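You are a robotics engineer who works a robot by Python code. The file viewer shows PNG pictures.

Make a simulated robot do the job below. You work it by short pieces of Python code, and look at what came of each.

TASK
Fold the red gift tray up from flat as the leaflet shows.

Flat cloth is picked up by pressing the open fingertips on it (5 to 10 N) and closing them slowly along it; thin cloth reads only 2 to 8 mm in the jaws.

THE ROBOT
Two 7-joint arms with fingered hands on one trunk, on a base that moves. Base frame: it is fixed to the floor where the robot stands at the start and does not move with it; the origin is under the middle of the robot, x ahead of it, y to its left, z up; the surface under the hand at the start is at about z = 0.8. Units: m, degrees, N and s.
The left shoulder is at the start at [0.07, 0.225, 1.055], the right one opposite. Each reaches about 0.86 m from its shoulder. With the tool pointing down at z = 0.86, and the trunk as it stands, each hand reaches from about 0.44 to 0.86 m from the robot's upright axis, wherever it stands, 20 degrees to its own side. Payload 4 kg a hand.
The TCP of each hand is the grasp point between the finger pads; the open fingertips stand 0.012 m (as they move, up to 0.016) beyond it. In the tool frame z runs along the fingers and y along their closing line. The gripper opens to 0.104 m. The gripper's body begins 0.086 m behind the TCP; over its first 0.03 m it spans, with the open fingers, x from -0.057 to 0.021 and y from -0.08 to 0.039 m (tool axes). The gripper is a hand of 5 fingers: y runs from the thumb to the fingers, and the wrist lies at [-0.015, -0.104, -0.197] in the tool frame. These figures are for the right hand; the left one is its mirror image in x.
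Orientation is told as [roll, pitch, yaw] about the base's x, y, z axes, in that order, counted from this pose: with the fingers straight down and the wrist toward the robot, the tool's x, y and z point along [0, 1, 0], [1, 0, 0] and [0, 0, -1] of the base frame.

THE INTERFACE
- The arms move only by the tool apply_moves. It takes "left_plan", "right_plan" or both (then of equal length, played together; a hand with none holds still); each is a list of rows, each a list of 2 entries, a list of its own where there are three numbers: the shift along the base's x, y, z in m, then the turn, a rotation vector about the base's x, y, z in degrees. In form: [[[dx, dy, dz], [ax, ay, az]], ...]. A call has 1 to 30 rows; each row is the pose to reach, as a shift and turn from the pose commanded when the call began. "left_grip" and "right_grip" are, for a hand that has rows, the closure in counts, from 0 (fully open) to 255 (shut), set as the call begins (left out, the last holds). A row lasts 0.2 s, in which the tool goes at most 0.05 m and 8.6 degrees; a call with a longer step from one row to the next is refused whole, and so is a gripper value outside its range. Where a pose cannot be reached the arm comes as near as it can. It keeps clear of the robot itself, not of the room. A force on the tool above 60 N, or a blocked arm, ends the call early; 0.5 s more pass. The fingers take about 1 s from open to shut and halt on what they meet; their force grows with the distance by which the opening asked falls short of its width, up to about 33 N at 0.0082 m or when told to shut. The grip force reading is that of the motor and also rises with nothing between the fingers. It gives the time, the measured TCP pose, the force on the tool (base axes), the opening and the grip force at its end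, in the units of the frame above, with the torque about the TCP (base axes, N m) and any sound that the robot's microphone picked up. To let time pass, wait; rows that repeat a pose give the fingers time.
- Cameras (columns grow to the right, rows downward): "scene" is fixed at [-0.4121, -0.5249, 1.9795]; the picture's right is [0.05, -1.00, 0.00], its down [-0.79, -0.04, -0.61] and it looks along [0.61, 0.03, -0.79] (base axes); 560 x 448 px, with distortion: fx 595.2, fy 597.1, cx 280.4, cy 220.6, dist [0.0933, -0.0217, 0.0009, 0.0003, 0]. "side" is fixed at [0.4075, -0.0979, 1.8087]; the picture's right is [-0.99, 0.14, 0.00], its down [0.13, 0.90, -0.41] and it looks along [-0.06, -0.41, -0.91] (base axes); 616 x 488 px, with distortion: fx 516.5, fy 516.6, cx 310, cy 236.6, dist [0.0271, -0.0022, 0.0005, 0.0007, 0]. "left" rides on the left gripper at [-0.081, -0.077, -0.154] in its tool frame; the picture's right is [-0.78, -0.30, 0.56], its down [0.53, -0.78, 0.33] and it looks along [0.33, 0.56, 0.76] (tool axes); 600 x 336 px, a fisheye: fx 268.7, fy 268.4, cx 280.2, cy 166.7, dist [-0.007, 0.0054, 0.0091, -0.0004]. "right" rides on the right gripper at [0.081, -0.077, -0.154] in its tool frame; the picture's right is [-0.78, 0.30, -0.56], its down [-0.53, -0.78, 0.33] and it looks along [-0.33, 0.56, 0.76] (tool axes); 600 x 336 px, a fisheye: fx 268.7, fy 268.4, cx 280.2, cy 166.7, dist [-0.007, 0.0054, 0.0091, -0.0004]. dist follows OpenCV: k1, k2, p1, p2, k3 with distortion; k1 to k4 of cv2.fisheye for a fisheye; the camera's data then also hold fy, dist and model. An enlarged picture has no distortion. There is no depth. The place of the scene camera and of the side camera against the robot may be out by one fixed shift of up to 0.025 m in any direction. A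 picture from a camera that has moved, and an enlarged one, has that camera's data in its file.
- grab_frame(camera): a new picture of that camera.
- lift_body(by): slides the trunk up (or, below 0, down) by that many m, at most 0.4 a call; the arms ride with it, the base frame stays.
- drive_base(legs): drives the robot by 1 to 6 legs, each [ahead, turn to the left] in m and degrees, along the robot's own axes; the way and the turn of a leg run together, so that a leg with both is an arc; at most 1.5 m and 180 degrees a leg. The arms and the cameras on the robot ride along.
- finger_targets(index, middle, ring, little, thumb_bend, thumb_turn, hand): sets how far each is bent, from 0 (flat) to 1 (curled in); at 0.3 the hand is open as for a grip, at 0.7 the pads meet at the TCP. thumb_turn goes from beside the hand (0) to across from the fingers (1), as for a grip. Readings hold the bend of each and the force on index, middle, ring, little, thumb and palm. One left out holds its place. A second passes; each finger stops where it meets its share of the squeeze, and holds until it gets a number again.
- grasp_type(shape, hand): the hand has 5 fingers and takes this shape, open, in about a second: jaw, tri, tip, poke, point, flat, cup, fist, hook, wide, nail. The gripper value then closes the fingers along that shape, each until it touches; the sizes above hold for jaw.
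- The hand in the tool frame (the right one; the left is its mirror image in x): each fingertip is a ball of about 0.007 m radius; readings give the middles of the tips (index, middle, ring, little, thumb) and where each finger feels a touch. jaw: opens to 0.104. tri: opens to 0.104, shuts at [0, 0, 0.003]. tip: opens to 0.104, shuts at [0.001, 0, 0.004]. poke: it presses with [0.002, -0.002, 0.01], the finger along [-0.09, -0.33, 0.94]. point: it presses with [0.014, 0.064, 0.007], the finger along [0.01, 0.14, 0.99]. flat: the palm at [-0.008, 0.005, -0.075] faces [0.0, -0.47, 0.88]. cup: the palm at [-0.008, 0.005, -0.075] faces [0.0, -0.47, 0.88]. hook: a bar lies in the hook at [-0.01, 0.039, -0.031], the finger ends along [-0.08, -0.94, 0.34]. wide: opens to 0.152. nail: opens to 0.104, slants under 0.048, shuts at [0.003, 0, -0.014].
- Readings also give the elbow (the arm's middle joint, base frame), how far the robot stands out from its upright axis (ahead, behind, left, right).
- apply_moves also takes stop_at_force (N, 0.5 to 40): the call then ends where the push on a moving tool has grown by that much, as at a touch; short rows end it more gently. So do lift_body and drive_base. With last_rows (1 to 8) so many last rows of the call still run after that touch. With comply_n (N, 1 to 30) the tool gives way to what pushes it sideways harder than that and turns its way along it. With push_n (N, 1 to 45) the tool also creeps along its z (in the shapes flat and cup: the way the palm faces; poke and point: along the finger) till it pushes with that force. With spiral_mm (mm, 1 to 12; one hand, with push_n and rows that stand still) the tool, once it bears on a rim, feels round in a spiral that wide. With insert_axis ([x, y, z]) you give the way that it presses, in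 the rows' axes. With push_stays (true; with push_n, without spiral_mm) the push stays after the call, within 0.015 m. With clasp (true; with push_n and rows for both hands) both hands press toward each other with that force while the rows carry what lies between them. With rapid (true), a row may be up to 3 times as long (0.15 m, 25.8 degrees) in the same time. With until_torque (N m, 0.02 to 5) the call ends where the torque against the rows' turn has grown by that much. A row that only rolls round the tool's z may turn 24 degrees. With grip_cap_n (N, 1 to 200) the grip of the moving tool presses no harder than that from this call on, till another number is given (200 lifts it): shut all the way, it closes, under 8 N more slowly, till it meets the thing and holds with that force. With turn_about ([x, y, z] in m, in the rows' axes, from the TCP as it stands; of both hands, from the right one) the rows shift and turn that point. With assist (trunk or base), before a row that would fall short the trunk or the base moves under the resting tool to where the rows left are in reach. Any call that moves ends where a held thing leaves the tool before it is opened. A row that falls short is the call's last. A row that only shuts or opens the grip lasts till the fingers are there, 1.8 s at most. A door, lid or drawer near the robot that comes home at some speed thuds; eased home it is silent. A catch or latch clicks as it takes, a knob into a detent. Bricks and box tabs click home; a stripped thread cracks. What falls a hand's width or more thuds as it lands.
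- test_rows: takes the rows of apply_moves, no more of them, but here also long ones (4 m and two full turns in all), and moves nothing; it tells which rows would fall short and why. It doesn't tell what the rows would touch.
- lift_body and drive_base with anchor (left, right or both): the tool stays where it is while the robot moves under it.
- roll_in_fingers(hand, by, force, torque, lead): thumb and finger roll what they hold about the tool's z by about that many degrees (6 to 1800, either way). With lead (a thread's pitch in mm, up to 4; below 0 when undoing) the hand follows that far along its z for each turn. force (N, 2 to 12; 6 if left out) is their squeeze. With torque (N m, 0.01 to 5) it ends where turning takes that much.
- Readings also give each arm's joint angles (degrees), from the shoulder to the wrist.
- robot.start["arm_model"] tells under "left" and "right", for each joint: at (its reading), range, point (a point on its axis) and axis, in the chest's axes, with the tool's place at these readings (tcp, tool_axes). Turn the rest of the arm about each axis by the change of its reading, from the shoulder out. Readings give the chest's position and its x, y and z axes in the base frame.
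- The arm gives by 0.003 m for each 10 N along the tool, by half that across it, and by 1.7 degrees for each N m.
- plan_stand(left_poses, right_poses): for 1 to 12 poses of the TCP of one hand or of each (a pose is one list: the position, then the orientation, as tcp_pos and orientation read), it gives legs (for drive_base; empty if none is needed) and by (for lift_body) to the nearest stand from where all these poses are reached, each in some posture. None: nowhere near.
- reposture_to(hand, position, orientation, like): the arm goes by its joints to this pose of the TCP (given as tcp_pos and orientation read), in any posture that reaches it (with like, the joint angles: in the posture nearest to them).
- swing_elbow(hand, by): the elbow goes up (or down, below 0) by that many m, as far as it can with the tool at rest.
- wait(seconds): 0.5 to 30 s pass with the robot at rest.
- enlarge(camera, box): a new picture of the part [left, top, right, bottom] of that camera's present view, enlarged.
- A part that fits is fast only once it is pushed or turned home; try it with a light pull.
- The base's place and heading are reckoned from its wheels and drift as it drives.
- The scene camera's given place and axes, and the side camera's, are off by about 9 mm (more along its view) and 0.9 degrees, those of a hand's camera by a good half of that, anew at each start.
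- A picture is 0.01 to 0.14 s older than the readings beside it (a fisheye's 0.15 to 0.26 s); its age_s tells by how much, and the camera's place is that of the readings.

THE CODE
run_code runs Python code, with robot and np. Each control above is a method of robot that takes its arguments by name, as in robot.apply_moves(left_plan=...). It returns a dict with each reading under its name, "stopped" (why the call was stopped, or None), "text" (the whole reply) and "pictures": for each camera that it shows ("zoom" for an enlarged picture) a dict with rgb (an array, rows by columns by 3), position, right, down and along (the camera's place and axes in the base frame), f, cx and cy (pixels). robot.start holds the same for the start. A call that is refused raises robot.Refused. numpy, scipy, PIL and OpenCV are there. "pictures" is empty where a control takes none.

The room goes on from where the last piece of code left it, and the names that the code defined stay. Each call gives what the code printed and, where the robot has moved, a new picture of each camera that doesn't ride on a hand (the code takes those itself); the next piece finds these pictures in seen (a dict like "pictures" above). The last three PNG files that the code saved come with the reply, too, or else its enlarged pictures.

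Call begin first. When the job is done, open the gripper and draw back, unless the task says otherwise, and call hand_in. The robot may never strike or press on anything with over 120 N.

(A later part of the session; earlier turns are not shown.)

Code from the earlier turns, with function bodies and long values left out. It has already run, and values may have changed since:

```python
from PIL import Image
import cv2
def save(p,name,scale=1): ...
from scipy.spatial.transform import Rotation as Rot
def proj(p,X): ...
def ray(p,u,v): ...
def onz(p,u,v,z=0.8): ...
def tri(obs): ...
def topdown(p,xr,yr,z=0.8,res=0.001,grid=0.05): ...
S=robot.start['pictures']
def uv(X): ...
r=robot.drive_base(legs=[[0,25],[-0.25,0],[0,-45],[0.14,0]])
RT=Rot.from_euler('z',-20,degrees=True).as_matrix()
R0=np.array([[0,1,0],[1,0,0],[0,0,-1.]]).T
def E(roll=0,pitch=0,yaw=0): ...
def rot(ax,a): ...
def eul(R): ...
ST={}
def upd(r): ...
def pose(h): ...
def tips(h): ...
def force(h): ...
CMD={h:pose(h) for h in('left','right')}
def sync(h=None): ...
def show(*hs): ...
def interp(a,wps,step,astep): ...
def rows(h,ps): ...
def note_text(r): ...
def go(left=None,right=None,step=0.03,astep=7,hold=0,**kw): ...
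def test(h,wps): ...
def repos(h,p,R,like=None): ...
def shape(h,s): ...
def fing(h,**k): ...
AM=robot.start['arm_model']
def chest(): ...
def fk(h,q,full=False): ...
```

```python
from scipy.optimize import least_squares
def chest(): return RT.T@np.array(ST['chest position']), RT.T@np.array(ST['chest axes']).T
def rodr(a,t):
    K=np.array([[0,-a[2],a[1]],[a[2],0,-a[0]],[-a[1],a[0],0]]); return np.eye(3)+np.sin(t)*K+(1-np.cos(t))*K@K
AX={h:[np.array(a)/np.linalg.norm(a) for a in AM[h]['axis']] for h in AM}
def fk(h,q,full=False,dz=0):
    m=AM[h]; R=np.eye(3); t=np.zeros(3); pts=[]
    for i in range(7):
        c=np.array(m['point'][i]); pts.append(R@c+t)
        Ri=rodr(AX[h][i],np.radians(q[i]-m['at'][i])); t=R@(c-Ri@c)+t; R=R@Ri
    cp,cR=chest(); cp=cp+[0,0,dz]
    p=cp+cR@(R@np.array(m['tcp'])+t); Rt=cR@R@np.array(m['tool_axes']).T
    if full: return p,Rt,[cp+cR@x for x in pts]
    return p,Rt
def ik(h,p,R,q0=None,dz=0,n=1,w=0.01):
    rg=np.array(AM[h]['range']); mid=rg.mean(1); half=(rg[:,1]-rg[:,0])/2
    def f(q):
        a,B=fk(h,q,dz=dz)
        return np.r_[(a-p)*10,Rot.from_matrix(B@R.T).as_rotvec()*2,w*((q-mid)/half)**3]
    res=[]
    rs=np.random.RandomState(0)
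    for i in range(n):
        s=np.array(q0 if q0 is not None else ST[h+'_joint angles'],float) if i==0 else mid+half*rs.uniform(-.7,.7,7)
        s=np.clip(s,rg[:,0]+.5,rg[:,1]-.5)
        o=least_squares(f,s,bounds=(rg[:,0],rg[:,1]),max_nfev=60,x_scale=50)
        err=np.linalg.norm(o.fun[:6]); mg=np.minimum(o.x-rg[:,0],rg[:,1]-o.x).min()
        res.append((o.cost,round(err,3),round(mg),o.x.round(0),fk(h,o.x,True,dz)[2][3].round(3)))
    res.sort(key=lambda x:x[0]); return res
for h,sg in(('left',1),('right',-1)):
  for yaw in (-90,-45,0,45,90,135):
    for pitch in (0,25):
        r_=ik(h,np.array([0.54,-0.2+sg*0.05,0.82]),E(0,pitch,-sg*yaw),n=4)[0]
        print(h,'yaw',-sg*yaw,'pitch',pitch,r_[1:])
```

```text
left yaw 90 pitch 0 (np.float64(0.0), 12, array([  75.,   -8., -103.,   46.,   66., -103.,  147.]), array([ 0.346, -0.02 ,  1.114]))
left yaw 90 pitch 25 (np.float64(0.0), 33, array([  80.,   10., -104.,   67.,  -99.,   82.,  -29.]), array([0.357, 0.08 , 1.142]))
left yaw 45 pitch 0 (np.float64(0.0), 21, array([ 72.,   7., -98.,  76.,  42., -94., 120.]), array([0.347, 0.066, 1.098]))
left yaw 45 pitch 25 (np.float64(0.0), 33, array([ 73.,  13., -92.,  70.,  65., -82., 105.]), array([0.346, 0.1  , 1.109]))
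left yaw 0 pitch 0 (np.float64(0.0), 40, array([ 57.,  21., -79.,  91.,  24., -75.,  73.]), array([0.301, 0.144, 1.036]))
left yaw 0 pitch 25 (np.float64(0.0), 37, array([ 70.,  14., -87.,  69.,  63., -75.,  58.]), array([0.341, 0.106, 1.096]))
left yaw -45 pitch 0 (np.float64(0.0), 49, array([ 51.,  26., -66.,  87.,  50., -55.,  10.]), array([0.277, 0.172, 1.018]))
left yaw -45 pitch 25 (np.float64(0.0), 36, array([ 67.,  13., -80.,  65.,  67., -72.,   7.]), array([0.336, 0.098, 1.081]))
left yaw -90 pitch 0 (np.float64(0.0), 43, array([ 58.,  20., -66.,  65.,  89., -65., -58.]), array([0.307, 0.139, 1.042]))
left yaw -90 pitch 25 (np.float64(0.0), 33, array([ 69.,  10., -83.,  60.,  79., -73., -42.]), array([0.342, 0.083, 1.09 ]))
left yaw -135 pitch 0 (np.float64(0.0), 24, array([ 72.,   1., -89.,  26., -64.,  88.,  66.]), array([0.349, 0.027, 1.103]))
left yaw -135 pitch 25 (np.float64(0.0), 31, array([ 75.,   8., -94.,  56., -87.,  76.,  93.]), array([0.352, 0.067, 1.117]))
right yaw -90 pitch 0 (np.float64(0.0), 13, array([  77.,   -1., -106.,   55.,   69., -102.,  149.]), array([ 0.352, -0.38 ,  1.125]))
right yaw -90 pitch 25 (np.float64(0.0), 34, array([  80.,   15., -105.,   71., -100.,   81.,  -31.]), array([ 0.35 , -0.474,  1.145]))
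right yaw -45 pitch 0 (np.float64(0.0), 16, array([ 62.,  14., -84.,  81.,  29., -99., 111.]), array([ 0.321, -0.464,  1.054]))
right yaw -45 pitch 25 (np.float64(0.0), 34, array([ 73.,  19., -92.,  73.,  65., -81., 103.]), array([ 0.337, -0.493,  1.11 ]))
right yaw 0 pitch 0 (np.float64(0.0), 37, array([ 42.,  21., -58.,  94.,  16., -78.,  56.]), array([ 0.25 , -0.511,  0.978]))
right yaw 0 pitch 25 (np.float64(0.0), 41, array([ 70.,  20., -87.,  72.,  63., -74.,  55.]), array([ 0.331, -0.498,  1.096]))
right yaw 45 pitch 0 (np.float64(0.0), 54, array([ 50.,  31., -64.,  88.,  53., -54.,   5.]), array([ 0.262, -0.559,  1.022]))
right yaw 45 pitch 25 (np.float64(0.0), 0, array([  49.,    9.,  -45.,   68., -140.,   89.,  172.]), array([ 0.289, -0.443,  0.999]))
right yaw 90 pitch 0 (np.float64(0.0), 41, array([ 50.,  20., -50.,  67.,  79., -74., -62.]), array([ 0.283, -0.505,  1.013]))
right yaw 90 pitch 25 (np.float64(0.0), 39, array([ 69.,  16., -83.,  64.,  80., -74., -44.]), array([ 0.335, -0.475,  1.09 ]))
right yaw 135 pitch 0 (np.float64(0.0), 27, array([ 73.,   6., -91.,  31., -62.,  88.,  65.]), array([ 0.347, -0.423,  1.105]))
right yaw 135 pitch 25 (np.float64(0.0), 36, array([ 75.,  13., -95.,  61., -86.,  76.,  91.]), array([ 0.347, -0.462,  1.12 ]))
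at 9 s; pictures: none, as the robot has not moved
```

```python
for n,a,b in (('TL',(373,143),(208,107)),('BL',(324,252),(284,213)),('BR',(480,362),(375,85))):
    X,e=tri([(S['scene'],*a),(S['side'],*b)]); print(n,uv(X),e)
print('TR',uv(onz(S['scene'],557,248,1.02)), 'back foot',uv(onz(S['side'],213,176)))
go(left=[((0.50,0.05,1.2),E(0,0,-30))]); show('left')
pR=np.array([0.45,-0.33,1.15]); RR=E(0,0,30)
q=ik('right',pR,RR,q0=[50,31,-64,88,53,-54,5])[0]; print(q)
```

```text
TL [ 0.6976 -0.4701  1.0898] [array([ 3. , -3.3]), array([3.3, 4.4])]
BL [ 0.5666 -0.4248  0.8343] [array([ 2.5, -2. ]), array([2.1, 2.8])]
BR [ 0.4343 -0.8072  0.8322] [array([ 1.4, -1.1]), array([0.9, 1.3])]
TR [ 0.6191 -0.8649  1.02  ] back foot [ 0.7565 -0.5058  0.8   ]
  ! ["left joints allow a turn about the tool's z of: [100.0, -160.0]"]
left p [0.5009 0.0481 1.2026] e [ -0.1  -0.3 -30. ] F [ 0.4 -0.8  0.3] ff [0.1, 0.0, 0.1, 0.0, 0.0, 0.0] q [89.2, 52.6, -52.0, 101.4, 85.2, -91.2, 17.2] idx [0.5487 0.0142 1.2   ] th [0.45   0.0775 1.2008]
(np.float64(9.932088103432086e-06), np.float64(0.0), 26, array([102.,  54., -76., 118.,  86., -77.,  37.]), array([ 0.236, -0.66 ,  1.251]))
at 12 s; pictures: scene, side
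```

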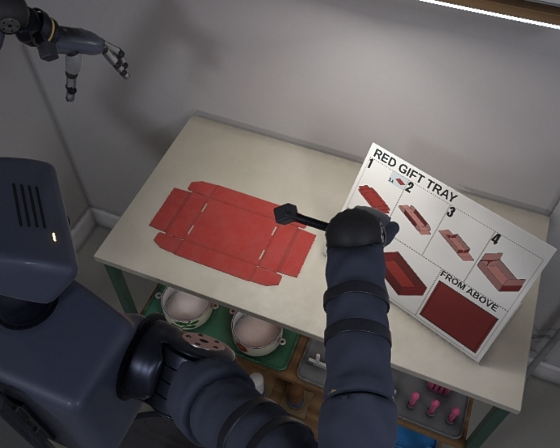

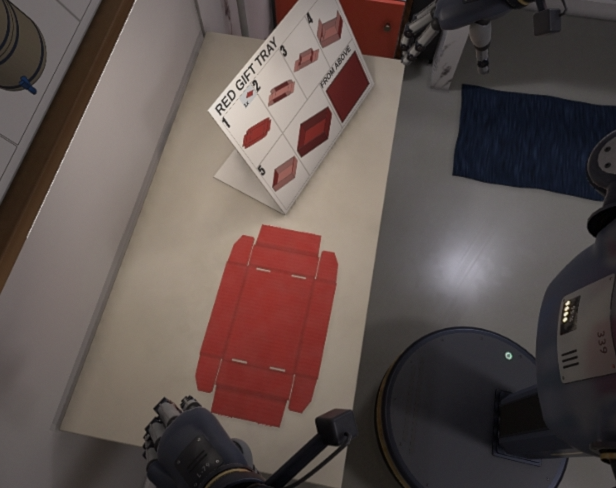

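```python
REF={}
REF['side']=robot.enlarge(camera='side',box=[130,215,400,435])['pictures']['zoom']
REF['scene']=robot.enlarge(camera='scene',box=[140,160,330,312])['pictures']['zoom']
REF['side_full']=seen['side']; REF['scene_full']=seen['scene']
REF['sideL']=robot.enlarge(camera='side',box=[180,320,335,440])['pictures']['zoom']
REF['sideR']=robot.enlarge(camera='side',box=[205,205,360,325])['pictures']['zoom']
print({a:b for a,b in REF['side'].items() if a!='rgb'})
save(REF['sideL'],'a.png',2); save(REF['sideR'],'b.png',2); save(REF['scene'],'c.png',2)
test('right',[(pR,RR)])
go(right=[(pR+[0,0,0.04],RR),(pR,RR)]); show('right')
```

```text
{'position': array([ 0.4076, -0.0979,  1.8087]), 'right': array([-0.9898,  0.1426,  0.    ]), 'down': array([ 0.1297,  0.9005, -0.415 ]), 'along': array([-0.0592, -0.4108, -0.9098]), 'f': 1149.5, 'cx': 407.7, 'cy': 48.0, 'age_s': 0.108}
right every row is in reach
right fingertips at the last pose, as now bent (base frame): [[0.366, -0.448, 1.147], [0.37, -0.465, 1.146], [0.373, -0.482, 1.15], [0.373, -0.497, 1.169], [0.252, -0.475, 1.148]]
  ! ["right joints allow a turn about the tool's z of: [70.0, -110.0]"]
right p [ 0.4496 -0.3316  1.1505] e [-0.2 -0.1 30.2] F [-0.6 -1.  -0.4] ff [0.0, 0.0, 0.0, 0.0, 0.1, 0.1] q [-30.2, 135.6, 44.4, 118.2, 106.6, -43.1, 32.3] idx [ 0.4964 -0.2977  1.1481] th [ 0.3981 -0.361   1.148 ]
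at 14 s; pictures: scene, side, a.png, b.png, c.png
```

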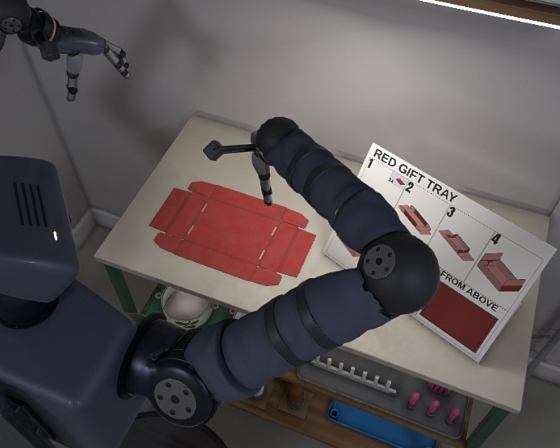

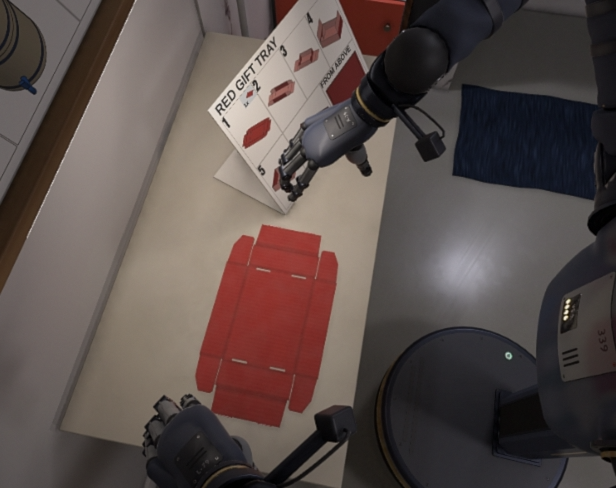

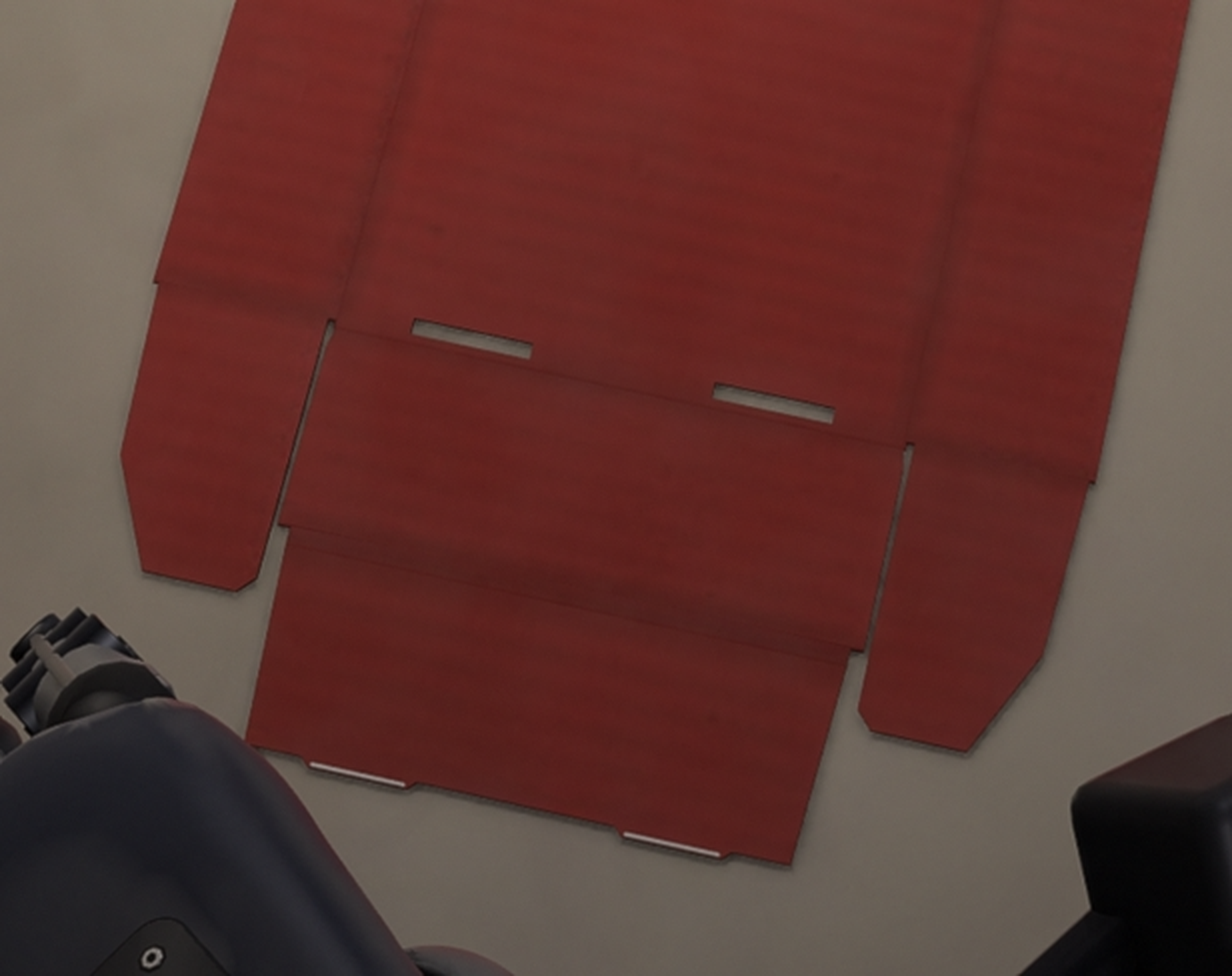

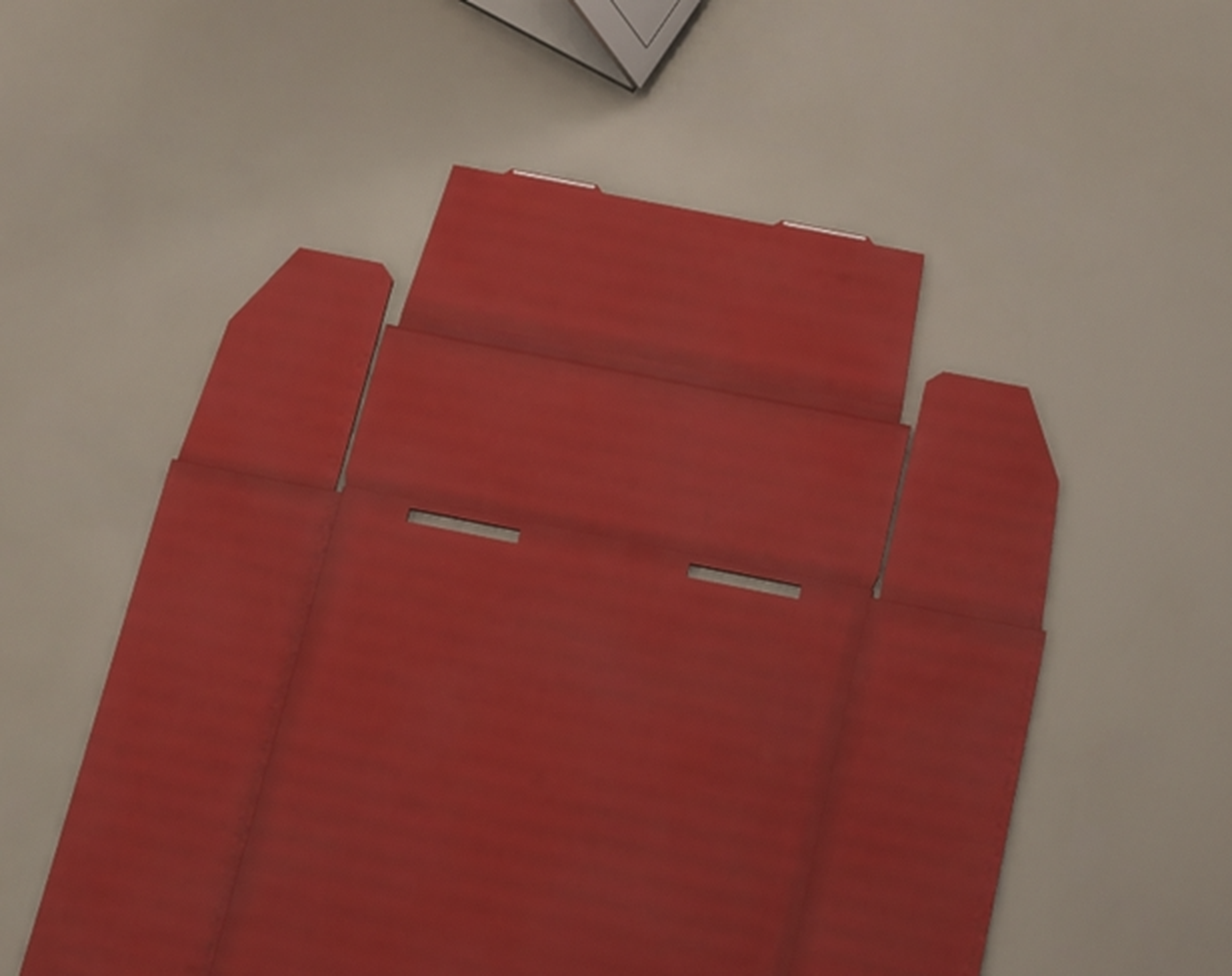

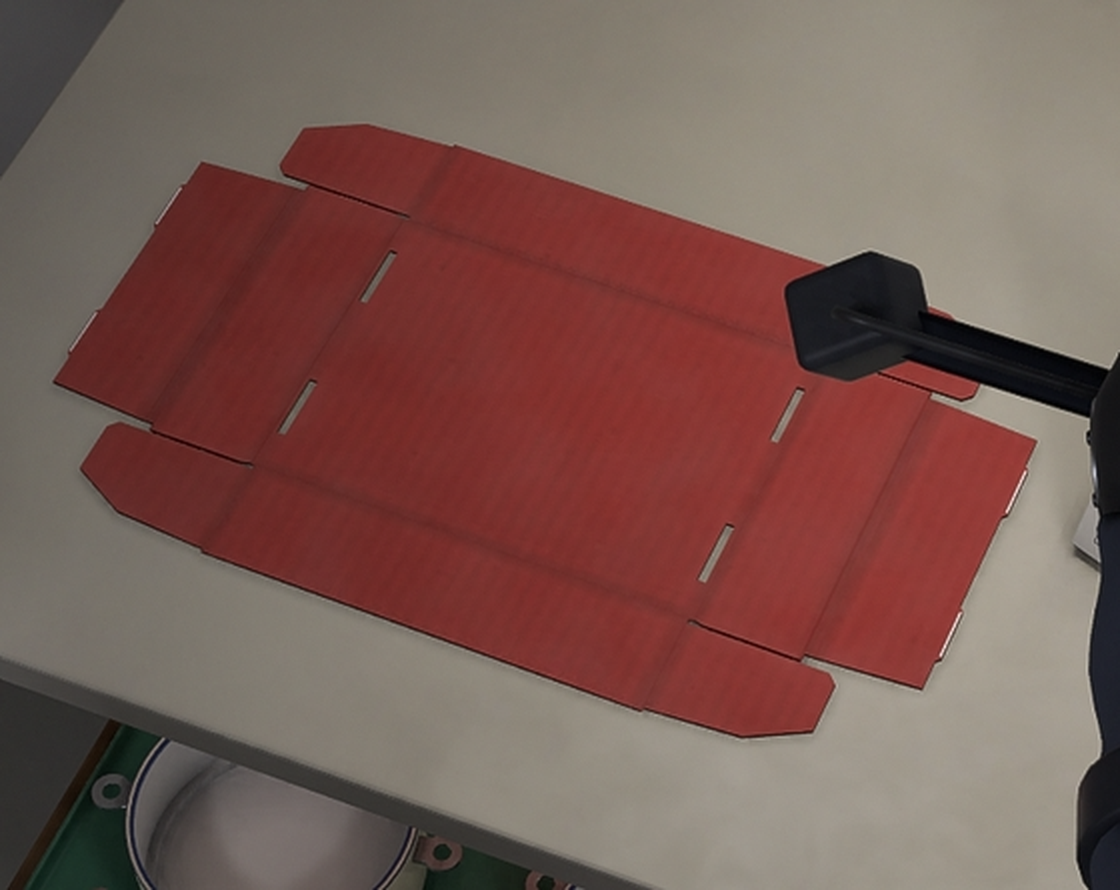

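```python
r=upd(robot.swing_elbow(hand='right',by=-0.25)); note_text(r); show('right'); print(RT.T@ST['right_elbow'])
def P2(p,a,b,sc=2,z=0.8): return uv(onz(p,(a+.5)/sc-.5,(b+.5)/sc-.5,z))
ptsL=dict(farwallL=(154,282),farcrL=(332,320),nearcrL=(909,443),nearwallL=(1096,483),endtopF=(279,524),endtopN=(864,651),flapF=(245,744),flapN=(792,864),earFt=(143,571),earFb=(238,591),earFm=(121,455),earNt=(967,751),earNb=(870,731),earNm=(1042,657),s1a=(414,319),s1b=(531,359),s2a=(715,383),s2b=(833,423),tabF=(357,776),tabN=(672,846))
ptsR=dict(farwallR=(172,460),farcrR=(340,491),nearcrR=(877,598),nearwallR=(1046,630),endtopF=(388,324),endtopN=(910,426),flapF=(454,165),flapN=(924,254),earFt=(300,248),earNt=(1029,388),s1a=(410,508),s1b=(517,543),s2a=(690,563),s2b=(799,599),leaf=(640,90))
for k,v in ptsL.items(): print('L',k,P2(REF['sideL'],*v))
for k,v in ptsR.items(): print('R',k,P2(REF['sideR'],*v))
ptsS=dict(farwallL=(456,145),farcrL=(409,216),nearcrL=(251,464),nearwallL=(201,551),flapLF=(202,162),flapLN=(54,381),nearcrR=(690,621),nearwallR=(642,710),flapRF=(1036,440),flapRN=(922,688),e1=(0,655),e2=(668,890))
for k,v in ptsS.items(): print('S',k,P2(REF['scene'],*v))
```

```text
! ['right hand out of reach, approached as far as the arm can: row 1']
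right p [ 0.4498 -0.3311  1.1503] e [-0.4 -0.1 30.2] F [-0.4 -0.3 -0.3] ff [0.0, 0.0, 0.0, 0.0, 0.0, 0.0] q [-65.4, 125.4, 88.5, 118.1, 89.7, -69.2, 36.9] idx [ 0.4966 -0.2972  1.1479] th [ 0.3983 -0.3605  1.1478]
[ 0.22146597 -0.66431742  1.2897    ]
L farwallL [ 0.6699 -0.1143  0.8   ]
L farcrL [ 0.6248 -0.1143  0.8   ]
L nearcrL [ 0.4808 -0.1144  0.8   ]
L nearwallL [ 0.4349 -0.1144  0.8   ]
L endtopF [ 0.6239 -0.0652  0.8   ]
L endtopN [ 0.4808 -0.0653  0.8   ]
L flapF [ 0.6177 -0.0154  0.8   ]
L flapN [ 0.4866 -0.0158  0.8   ]
L earFt [ 0.6525 -0.0481  0.8   ]
L earFb [ 0.6291 -0.0483  0.8   ]
L earFm [ 0.6656 -0.0729  0.8   ]
L earNt [ 0.4523 -0.0484  0.8   ]
L earNb [ 0.4754 -0.0481  0.8   ]
L earNm [ 0.4394 -0.0726  0.8   ]
L s1a [ 0.6053 -0.1187  0.8   ]
L s1b [ 0.5749 -0.1152  0.8   ]
L s2a [ 0.5299 -0.1187  0.8   ]
L s2b [ 0.4998 -0.1153  0.8   ]
L tabF [ 0.5902 -0.0139  0.8   ]
L tabN [ 0.5147 -0.014   0.8   ]
R farwallR [ 0.6703 -0.3111  0.8   ]
R farcrR [ 0.6246 -0.3117  0.8   ]
R nearcrR [ 0.4802 -0.3113  0.8   ]
R nearwallR [ 0.4355 -0.3117  0.8   ]
R endtopF [ 0.6242 -0.3608  0.8   ]
R endtopN [ 0.4813 -0.3605  0.8   ]
R flapF [ 0.6183 -0.4104  0.8   ]
R flapN [ 0.4875 -0.4104  0.8   ]
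R earFt [ 0.653  -0.3777  0.8   ]
R earNt [ 0.4524 -0.3777  0.8   ]
R s1a [ 0.6054 -0.3108  0.8   ]
R s1b [ 0.5755 -0.307   0.8   ]
R s2a [ 0.53   -0.3108  0.8   ]
R s2b [ 0.5    -0.3069  0.8   ]
R leaf [ 0.5737 -0.4432  0.8   ]
S farwallL [ 0.6742 -0.0838  0.8   ]
S farcrL [ 0.6293 -0.0833  0.8   ]
S nearcrL [ 0.4843 -0.0838  0.8   ]
S nearwallL [ 0.4379 -0.0861  0.8   ]
S flapLF [0.6215 0.0155 0.8   ]
S flapLN [0.4902 0.0135 0.8   ]
S nearcrR [ 0.4842 -0.2834  0.8   ]
S nearwallR [ 0.4387 -0.2831  0.8   ]
S flapRF [ 0.6223 -0.3793  0.8   ]
S flapRN [ 0.491  -0.3809  0.8   ]
S e1 [ 0.3627 -0.0368  0.8   ]
S e2 [ 0.3698 -0.3257  0.8   ]
at 16 s; pictures: scene, side
```

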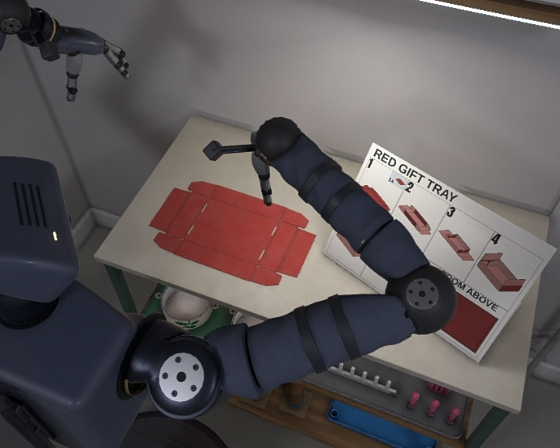

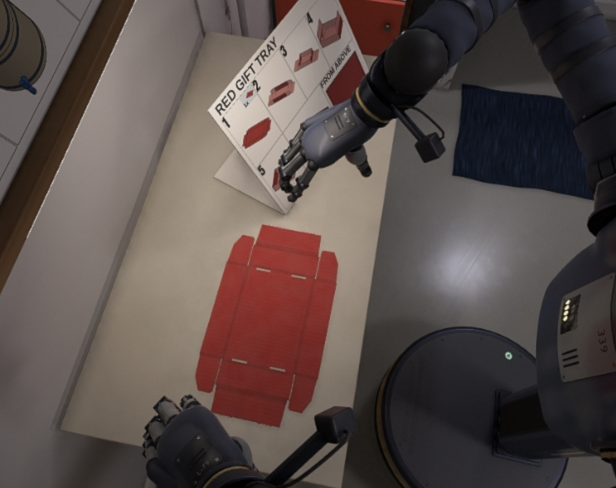

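```python
pR2=np.array([0.40,-0.38,1.25])
go(right=[(pR2,RR)]); show('right')
q0=np.array(ST['right_joint angles']); q1=ik('right',pR2,RR,q0=[102,54,-76,118,86,-77,37])[0][3]; print(q1)
for t in np.linspace(0,1,7):
    p,R,pts=fk('right',q0+(q1-q0)*t,True); print(p.round(2),pts[3].round(2),pts[5].round(2))
```

```text
! ["right joints allow a turn about the tool's z of: [90.0, -120.0]"]
right p [ 0.3993 -0.3807  1.2507] e [-0.4 -0.2 30.2] F [ 0.7  0.2 -0.5] ff [0.1, 0.0, 0.0, 0.1, 0.0, 0.1] q [-45.6, 118.9, 85.5, 115.3, 107.6, -78.2, 27.9] idx [ 0.4461 -0.3468  1.2484] th [ 0.3478 -0.4101  1.2481]
[120.  60. -77. 115. 103. -86.  31.]
[ 0.4  -0.38  1.25] [ 0.16 -0.68  1.33] [ 0.32 -0.45  1.45]
[ 0.39 -0.48  1.27] [ 0.08 -0.71  1.32] [ 0.28 -0.52  1.46]
[ 0.38 -0.54  1.25] [ 0.04 -0.73  1.27] [ 0.26 -0.59  1.44]
[ 0.38 -0.54  1.23] [ 0.05 -0.74  1.21] [ 0.26 -0.62  1.41]
[ 0.39 -0.49  1.23] [ 0.1  -0.73  1.19] [ 0.3  -0.6   1.39]
[ 0.4  -0.42  1.24] [ 0.16 -0.71  1.22] [ 0.32 -0.53  1.41]
[ 0.4  -0.38  1.25] [ 0.19 -0.68  1.3 ] [ 0.32 -0.44  1.45]
at 17 s; pictures: scene, side
```

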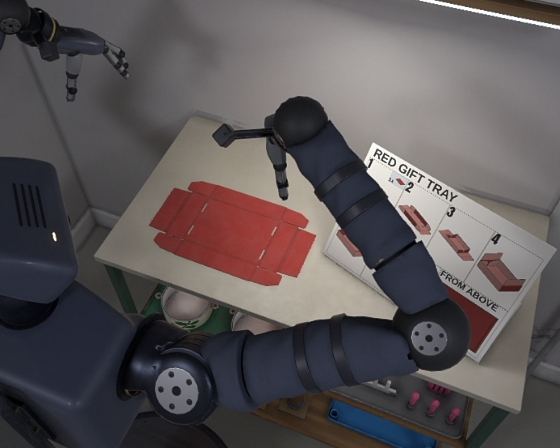

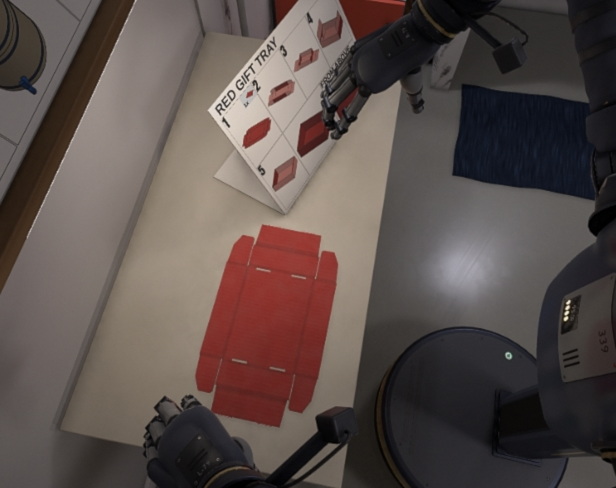

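```python
repos('right',pR2,RR,like=q1); show('right')
go(right=[((0.45,-0.27,1.15),E(0,0,0)),((0.50,-0.27,1.0),E(0,0,0))], left=[((0.5,-0.0,1.1),E(0,0,0)),((0.5,-0.02,1.0),E(0,0,0))]); show()
print(RT.T@ST['right_elbow'],RT.T@ST['left_elbow'])
```

```text
right p [ 0.4009 -0.3804  1.2502] e [ 0.2  0.2 30.3] F [-0.  -0.2  0.4] ff [0.0, 0.0, 0.0, 0.0, 0.0, 0.1] q [116.3, 59.8, -72.5, 114.8, 102.1, -87.6, 30.4] idx [ 0.4476 -0.3464  1.2475] th [ 0.3494 -0.4099  1.248 ]
  ! ["left joints allow a turn about the tool's z of: [220.0, -130.0]", "right joints allow a turn about the tool's z of: [110.0, -220.0]"]
left p [ 0.5013 -0.021   0.9999] e [-0.2  0.1 -0.1] F [ 0.3 -0.3  1.1] ff [0.0, 0.1, 0.0, 0.0, 0.0, 0.0] q [72.9, 46.6, -70.1, 117.7, 48.9, -86.8, 65.8] idx [ 0.5596 -0.0266  0.9969] th [ 0.4425 -0.0209  0.9985]
right p [ 0.4987 -0.2687  0.9995] e [-0.2  0.1 -0.3] F [ 0.1 -0.4 -0.8] ff [0.1, 0.1, 0.0, 0.1, 0.0, 0.1] q [97.5, 35.2, -99.5, 114.0, 56.4, -77.2, 84.7] idx [ 0.5562 -0.2632  0.9969] th [ 0.4394 -0.2678  0.9972]
[ 0.30996016 -0.57677092  1.237     ] [0.26560832 0.27077301 1.1383    ]
at 26 s; pictures: scene, side
```

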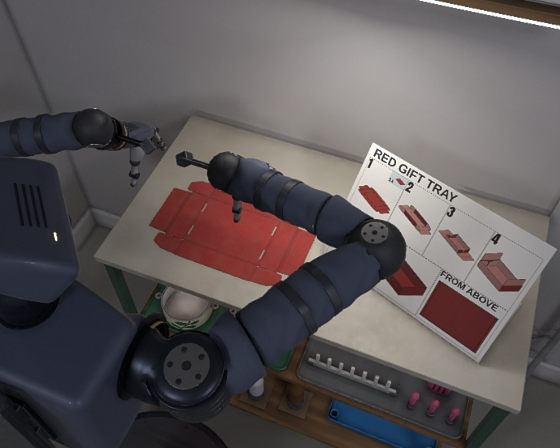

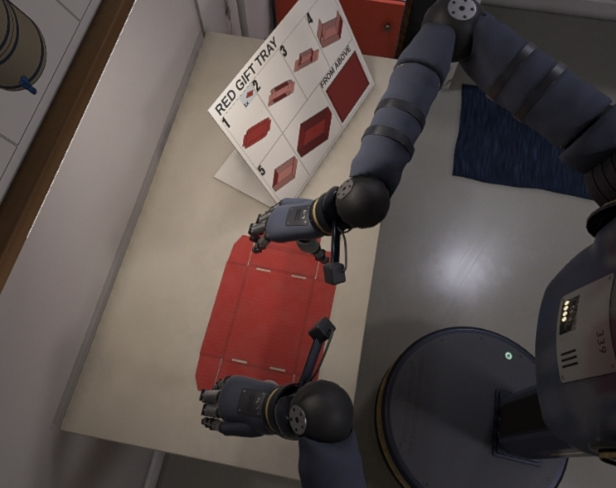

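```python
go(right=[((0.42,-0.40,1.12),E(0,0,0))])
go(left=[((0.5,-0.02,1.15),E(-45,0,0)),((0.52,-0.15,1.2),E(-95,0,0))]); show()
def camT(p):
    q=dict(p)
    q['position']=RT.T@p['position']
    for k in('right','down','along'): q[k]=RT.T@p[k]
    return q
BASEPIC={}
def zoom_at(cam,X,half,aspect=None):
    if cam in('left','right'): p=camT(robot.grab_frame(camera=cam)['pictures'][cam])
    else: p=camT(S[cam])
    c=proj(p,np.array(X,float)); H,W=p['rgb'].shape[:2]
    hw=half*p['f']/np.linalg.norm(np.array(X)-p['position']); hh=hw*H/W
    b=[c[0]-hw,c[1]-hh,c[0]+hw,c[1]+hh]
    b=[int(round(max(b[0],0))),int(round(max(b[1],0))),int(round(min(b[2],W))),int(round(min(b[3],H)))]
    return camT(robot.enlarge(camera=cam,box=b)['pictures']['zoom'])
def profile(p,h,x=0.0,yr=(-0.12,0.13),zr=(-0.15,0.04),res=0.0003):
    t,R=pose(h)
    Y,Z=np.meshgrid(np.arange(yr[0],yr[1],res),np.arange(zr[0],zr[1],res))
    P=t+np.stack([np.full_like(Y,x),Y,Z],-1)@R.T
    q=proj(p,P).astype(np.float32)
    im=np.ascontiguousarray(cv2.remap(np.asarray(p['rgb']).astype(np.uint8),q[...,0],q[...,1],cv2.INTER_CUBIC))
    im=(255*(im/255.)**0.6).astype(np.uint8)
    for f in ST[h+'_fingertips']:
        cv2.circle(im,(int((f[1]-yr[0])/res),int((f[2]-zr[0])/res)),int(0.007/res),(0,255,0),1)
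    for y in np.arange(-0.2,0.2,0.02):
        for z in np.arange(-0.2,0.1,0.02): cv2.drawMarker(im,(int(round((y-yr[0])/res)),int(round((z-zr[0])/res))),(0,255,255),cv2.MARKER_CROSS,5,1)
    return im
t,R=pose('left'); ctr=t+R@[0,0.0,-0.05]
z=zoom_at('side',ctr,0.16); Image.fromarray(profile(z,'left')).save('a.png')
shape('left','nail'); print(ST['left_bend'],ST['left_fingertips'])
z=zoom_at('side',ctr,0.16); Image.fromarray(profile(z,'left')).save('b.png')
go(left=[CMD['left']],hold=5,left_grip=200); print(ST['left_bend'],ST['left_fingertips'],ST['left_opening'])
z=zoom_at('side',ctr,0.16); Image.fromarray(profile(z,'left')).save('c.png')
```

```text
! ["right joints allow a turn about the tool's z of: [130.0, -220.0]"]
  ! ["left joints allow a turn about the tool's z of: [360.0, -160.0]"]
left p [ 0.521  -0.1515  1.1997] e [-94.8   0.   -0.1] F [-0.4  0.5  1.1] ff [0.1, 0.1, 0.1, 0.0, 0.0, 0.1] q [48.0, 43.3, -42.1, 113.6, 68.2, -20.8, 92.2] idx [ 0.5793 -0.1541  1.2054] th [ 0.4622 -0.1529  1.1998]
right p [ 0.4196 -0.4003  1.1193] e [-0.2 -0.  -0.3] F [-1.  -0.2 -0.3] ff [0.0, 0.1, 0.0, 0.0, 0.0, 0.0] q [111.7, 63.3, -89.4, 130.3, 76.2, -84.7, 67.5] idx [ 0.4772 -0.3948  1.1168] th [ 0.3603 -0.3995  1.1169]
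[0.31, 0.9, 0.93, 0.92, 0.33, 0.97] [[-0.0001, 0.0582, 0.0021], [0.0094, -0.0046, -0.0423], [0.0251, -0.0075, -0.0507], [0.0358, -0.0092, -0.0566], [0.0, -0.0588, 0.0015]]
  ! ['left_mean force: [-0.13, -0.06, -0.03]', 'right_mean force: [-0.07, -0.05, -0.09]', "left joints allow a turn about the tool's z of: [360.0, -160.0]"]
[0.72, 0.93, 0.95, 0.96, 0.5, 1.0] [[-0.0017, 0.0195, -0.0134], [0.0089, -0.0042, -0.0479], [0.0246, -0.0065, -0.0552], [0.0358, -0.0085, -0.0617], [-0.002, -0.0189, -0.015]] 0.0225
at 35 s; pictures: scene, side, a.png, b.png, c.png
```

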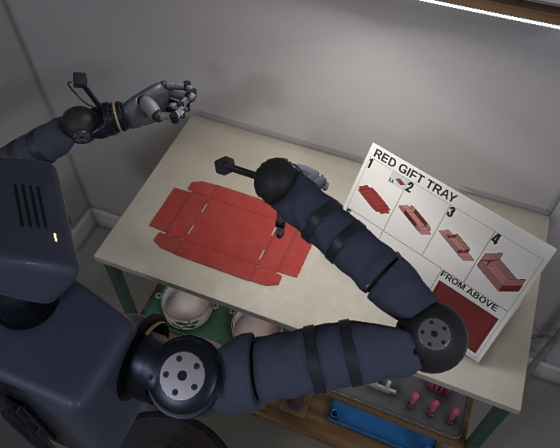

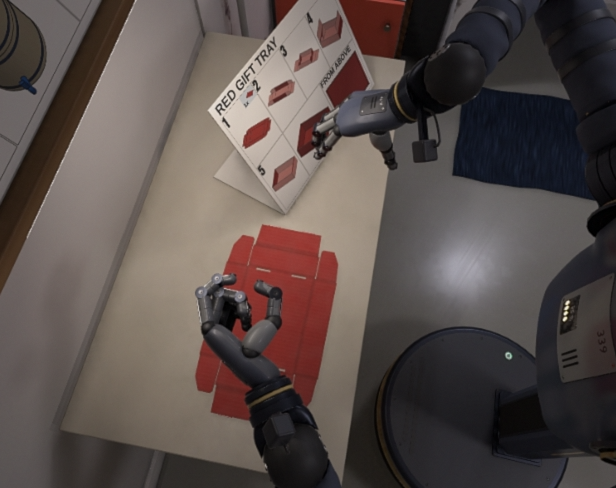

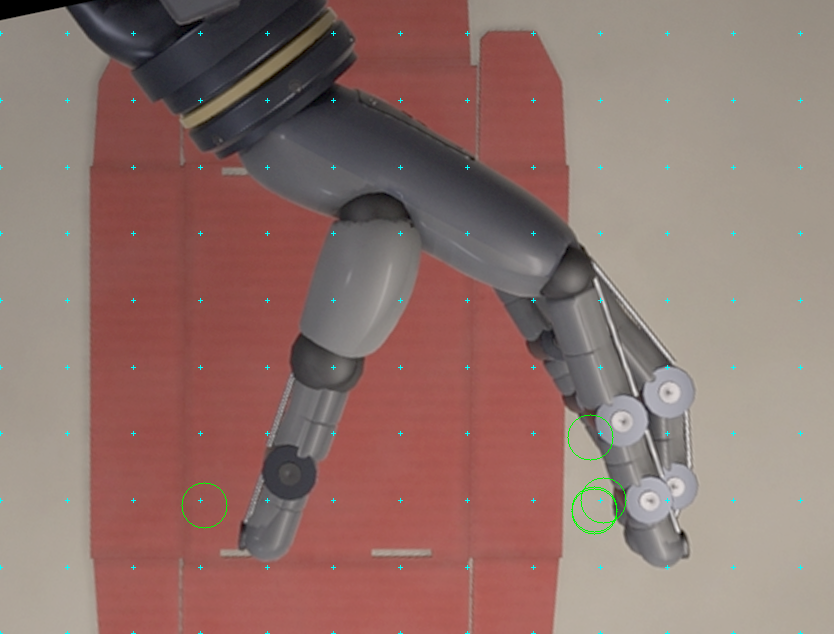

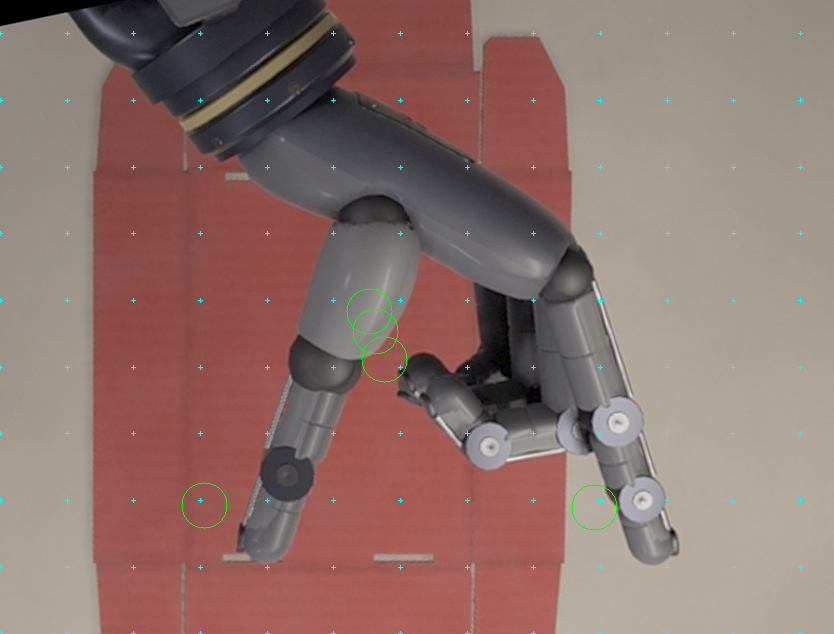

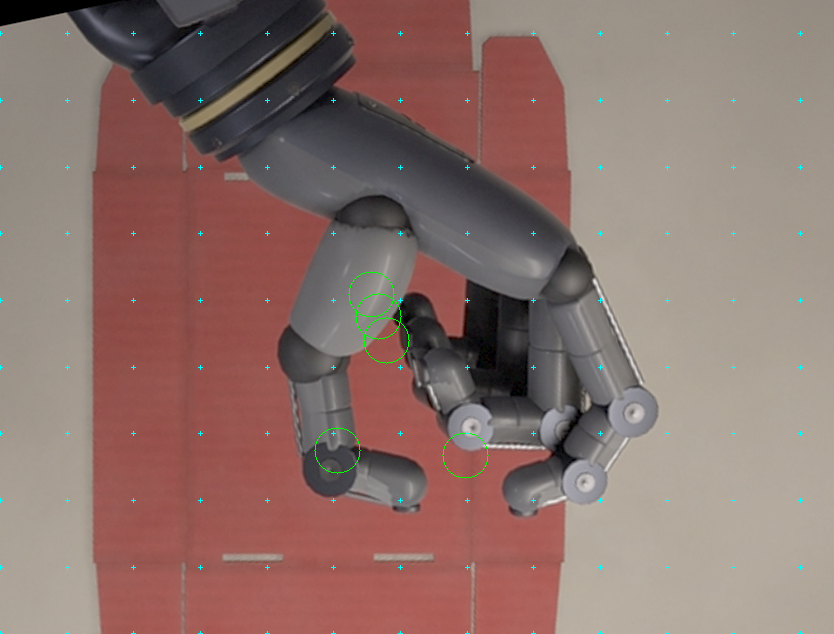

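```python
t,R=pose('left'); ctr=t+R@[0,0.018,0.0]
z=zoom_at('side',ctr,0.062); Image.fromarray(profile(z,'left',yr=(-0.035,0.075),zr=(-0.04,0.02),res=0.0001)).save('a.png')
NAIL={}
ims=[]
for g in (140,170,255):
    go(left=[CMD['left']],hold=5,left_grip=g); print(g,ST['left_bend'],ST['left_fingertips'][0],ST['left_fingertips'][4],ST['left_opening'])
    z=zoom_at('side',ctr,0.08); ims.append(profile(z,'left',yr=(-0.05,0.09),zr=(-0.04,0.02),res=0.00015))
Image.fromarray(np.vstack(ims)).save('b.png')
ims=[]
ctr=t+R@[0,0.01,-0.04]
for s in ('poke','point','flat','hook'):
    shape('left',s); print(s,ST['left_bend'],ST['left_fingertips'])
    z=zoom_at('side',ctr,0.16); ims.append(profile(z,'left',yr=(-0.1,0.15),res=0.0004))
Image.fromarray(np.vstack([np.hstack(ims[:2]),np.hstack(ims[2:])])).save('c.png')
```

```text
! ['left_mean force: [0.26, -0.1, -0.07]', 'right_mean force: [-0.05, -0.08, -0.12]', "left joints allow a turn about the tool's z of: [360.0, -160.0]"]
140 [0.6, 0.93, 0.95, 0.96, 0.39, 1.0] [-0.0016, 0.0308, -0.0139] [-0.0013, -0.0311, -0.0138] 0.0478
  ! ['left_mean force: [0.01, -0.1, 0.11]', 'right_mean force: [-0.04, -0.07, -0.29]', "left joints allow a turn about the tool's z of: [360.0, -160.0]"]
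170 [0.67, 0.93, 0.95, 0.96, 0.49, 1.0] [-0.0023, 0.0249, -0.0136] [-0.0018, -0.0251, -0.0145] 0.0346
  ! ['left_mean force: [-0.01, 0.07, 0.18]', 'right_mean force: [0.01, -0.15, -0.07]', "left joints allow a turn about the tool's z of: [360.0, -160.0]"]
255 [0.77, 0.98, 1.0, 1.0, 0.52, 1.0] [-0.0044, 0.0029, -0.0136] [-0.0018, -0.0054, -0.0153] 0.0001
poke [0.71, 0.9, 0.93, 0.92, 1.0, 0.89] [[-0.0028, -0.0005, 0.0034], [0.0089, -0.0043, -0.0418], [0.0256, -0.0069, -0.052], [0.0383, -0.0093, -0.056], [-0.0142, 0.0007, -0.0366]]
point [0.27, 0.97, 0.96, 0.96, 1.0, 0.61] [[-0.0134, 0.0652, 0.0011], [0.0097, -0.0081, -0.0518], [0.0254, -0.0099, -0.0566], [0.0368, -0.0106, -0.0619], [-0.0182, 0.0349, -0.027]]
flat [0.01, 0.03, 0.05, 0.13, 0.33, 0.16] [[-0.0119, 0.0951, -0.0239], [0.0114, 0.1026, -0.0157], [0.0342, 0.0915, -0.0177], [0.056, 0.0682, -0.0288], [-0.041, 0.0559, -0.0467]]
hook [0.56, 0.5, 0.54, 0.63, 0.75, 0.15] [[-0.0091, 0.0364, -0.0149], [0.0114, 0.039, -0.0093], [0.0294, 0.0353, -0.0154], [0.0479, 0.0255, -0.0292], [-0.0485, 0.0487, -0.0426]]
at 48 s; pictures: scene, side, a.png, b.png, c.png
```

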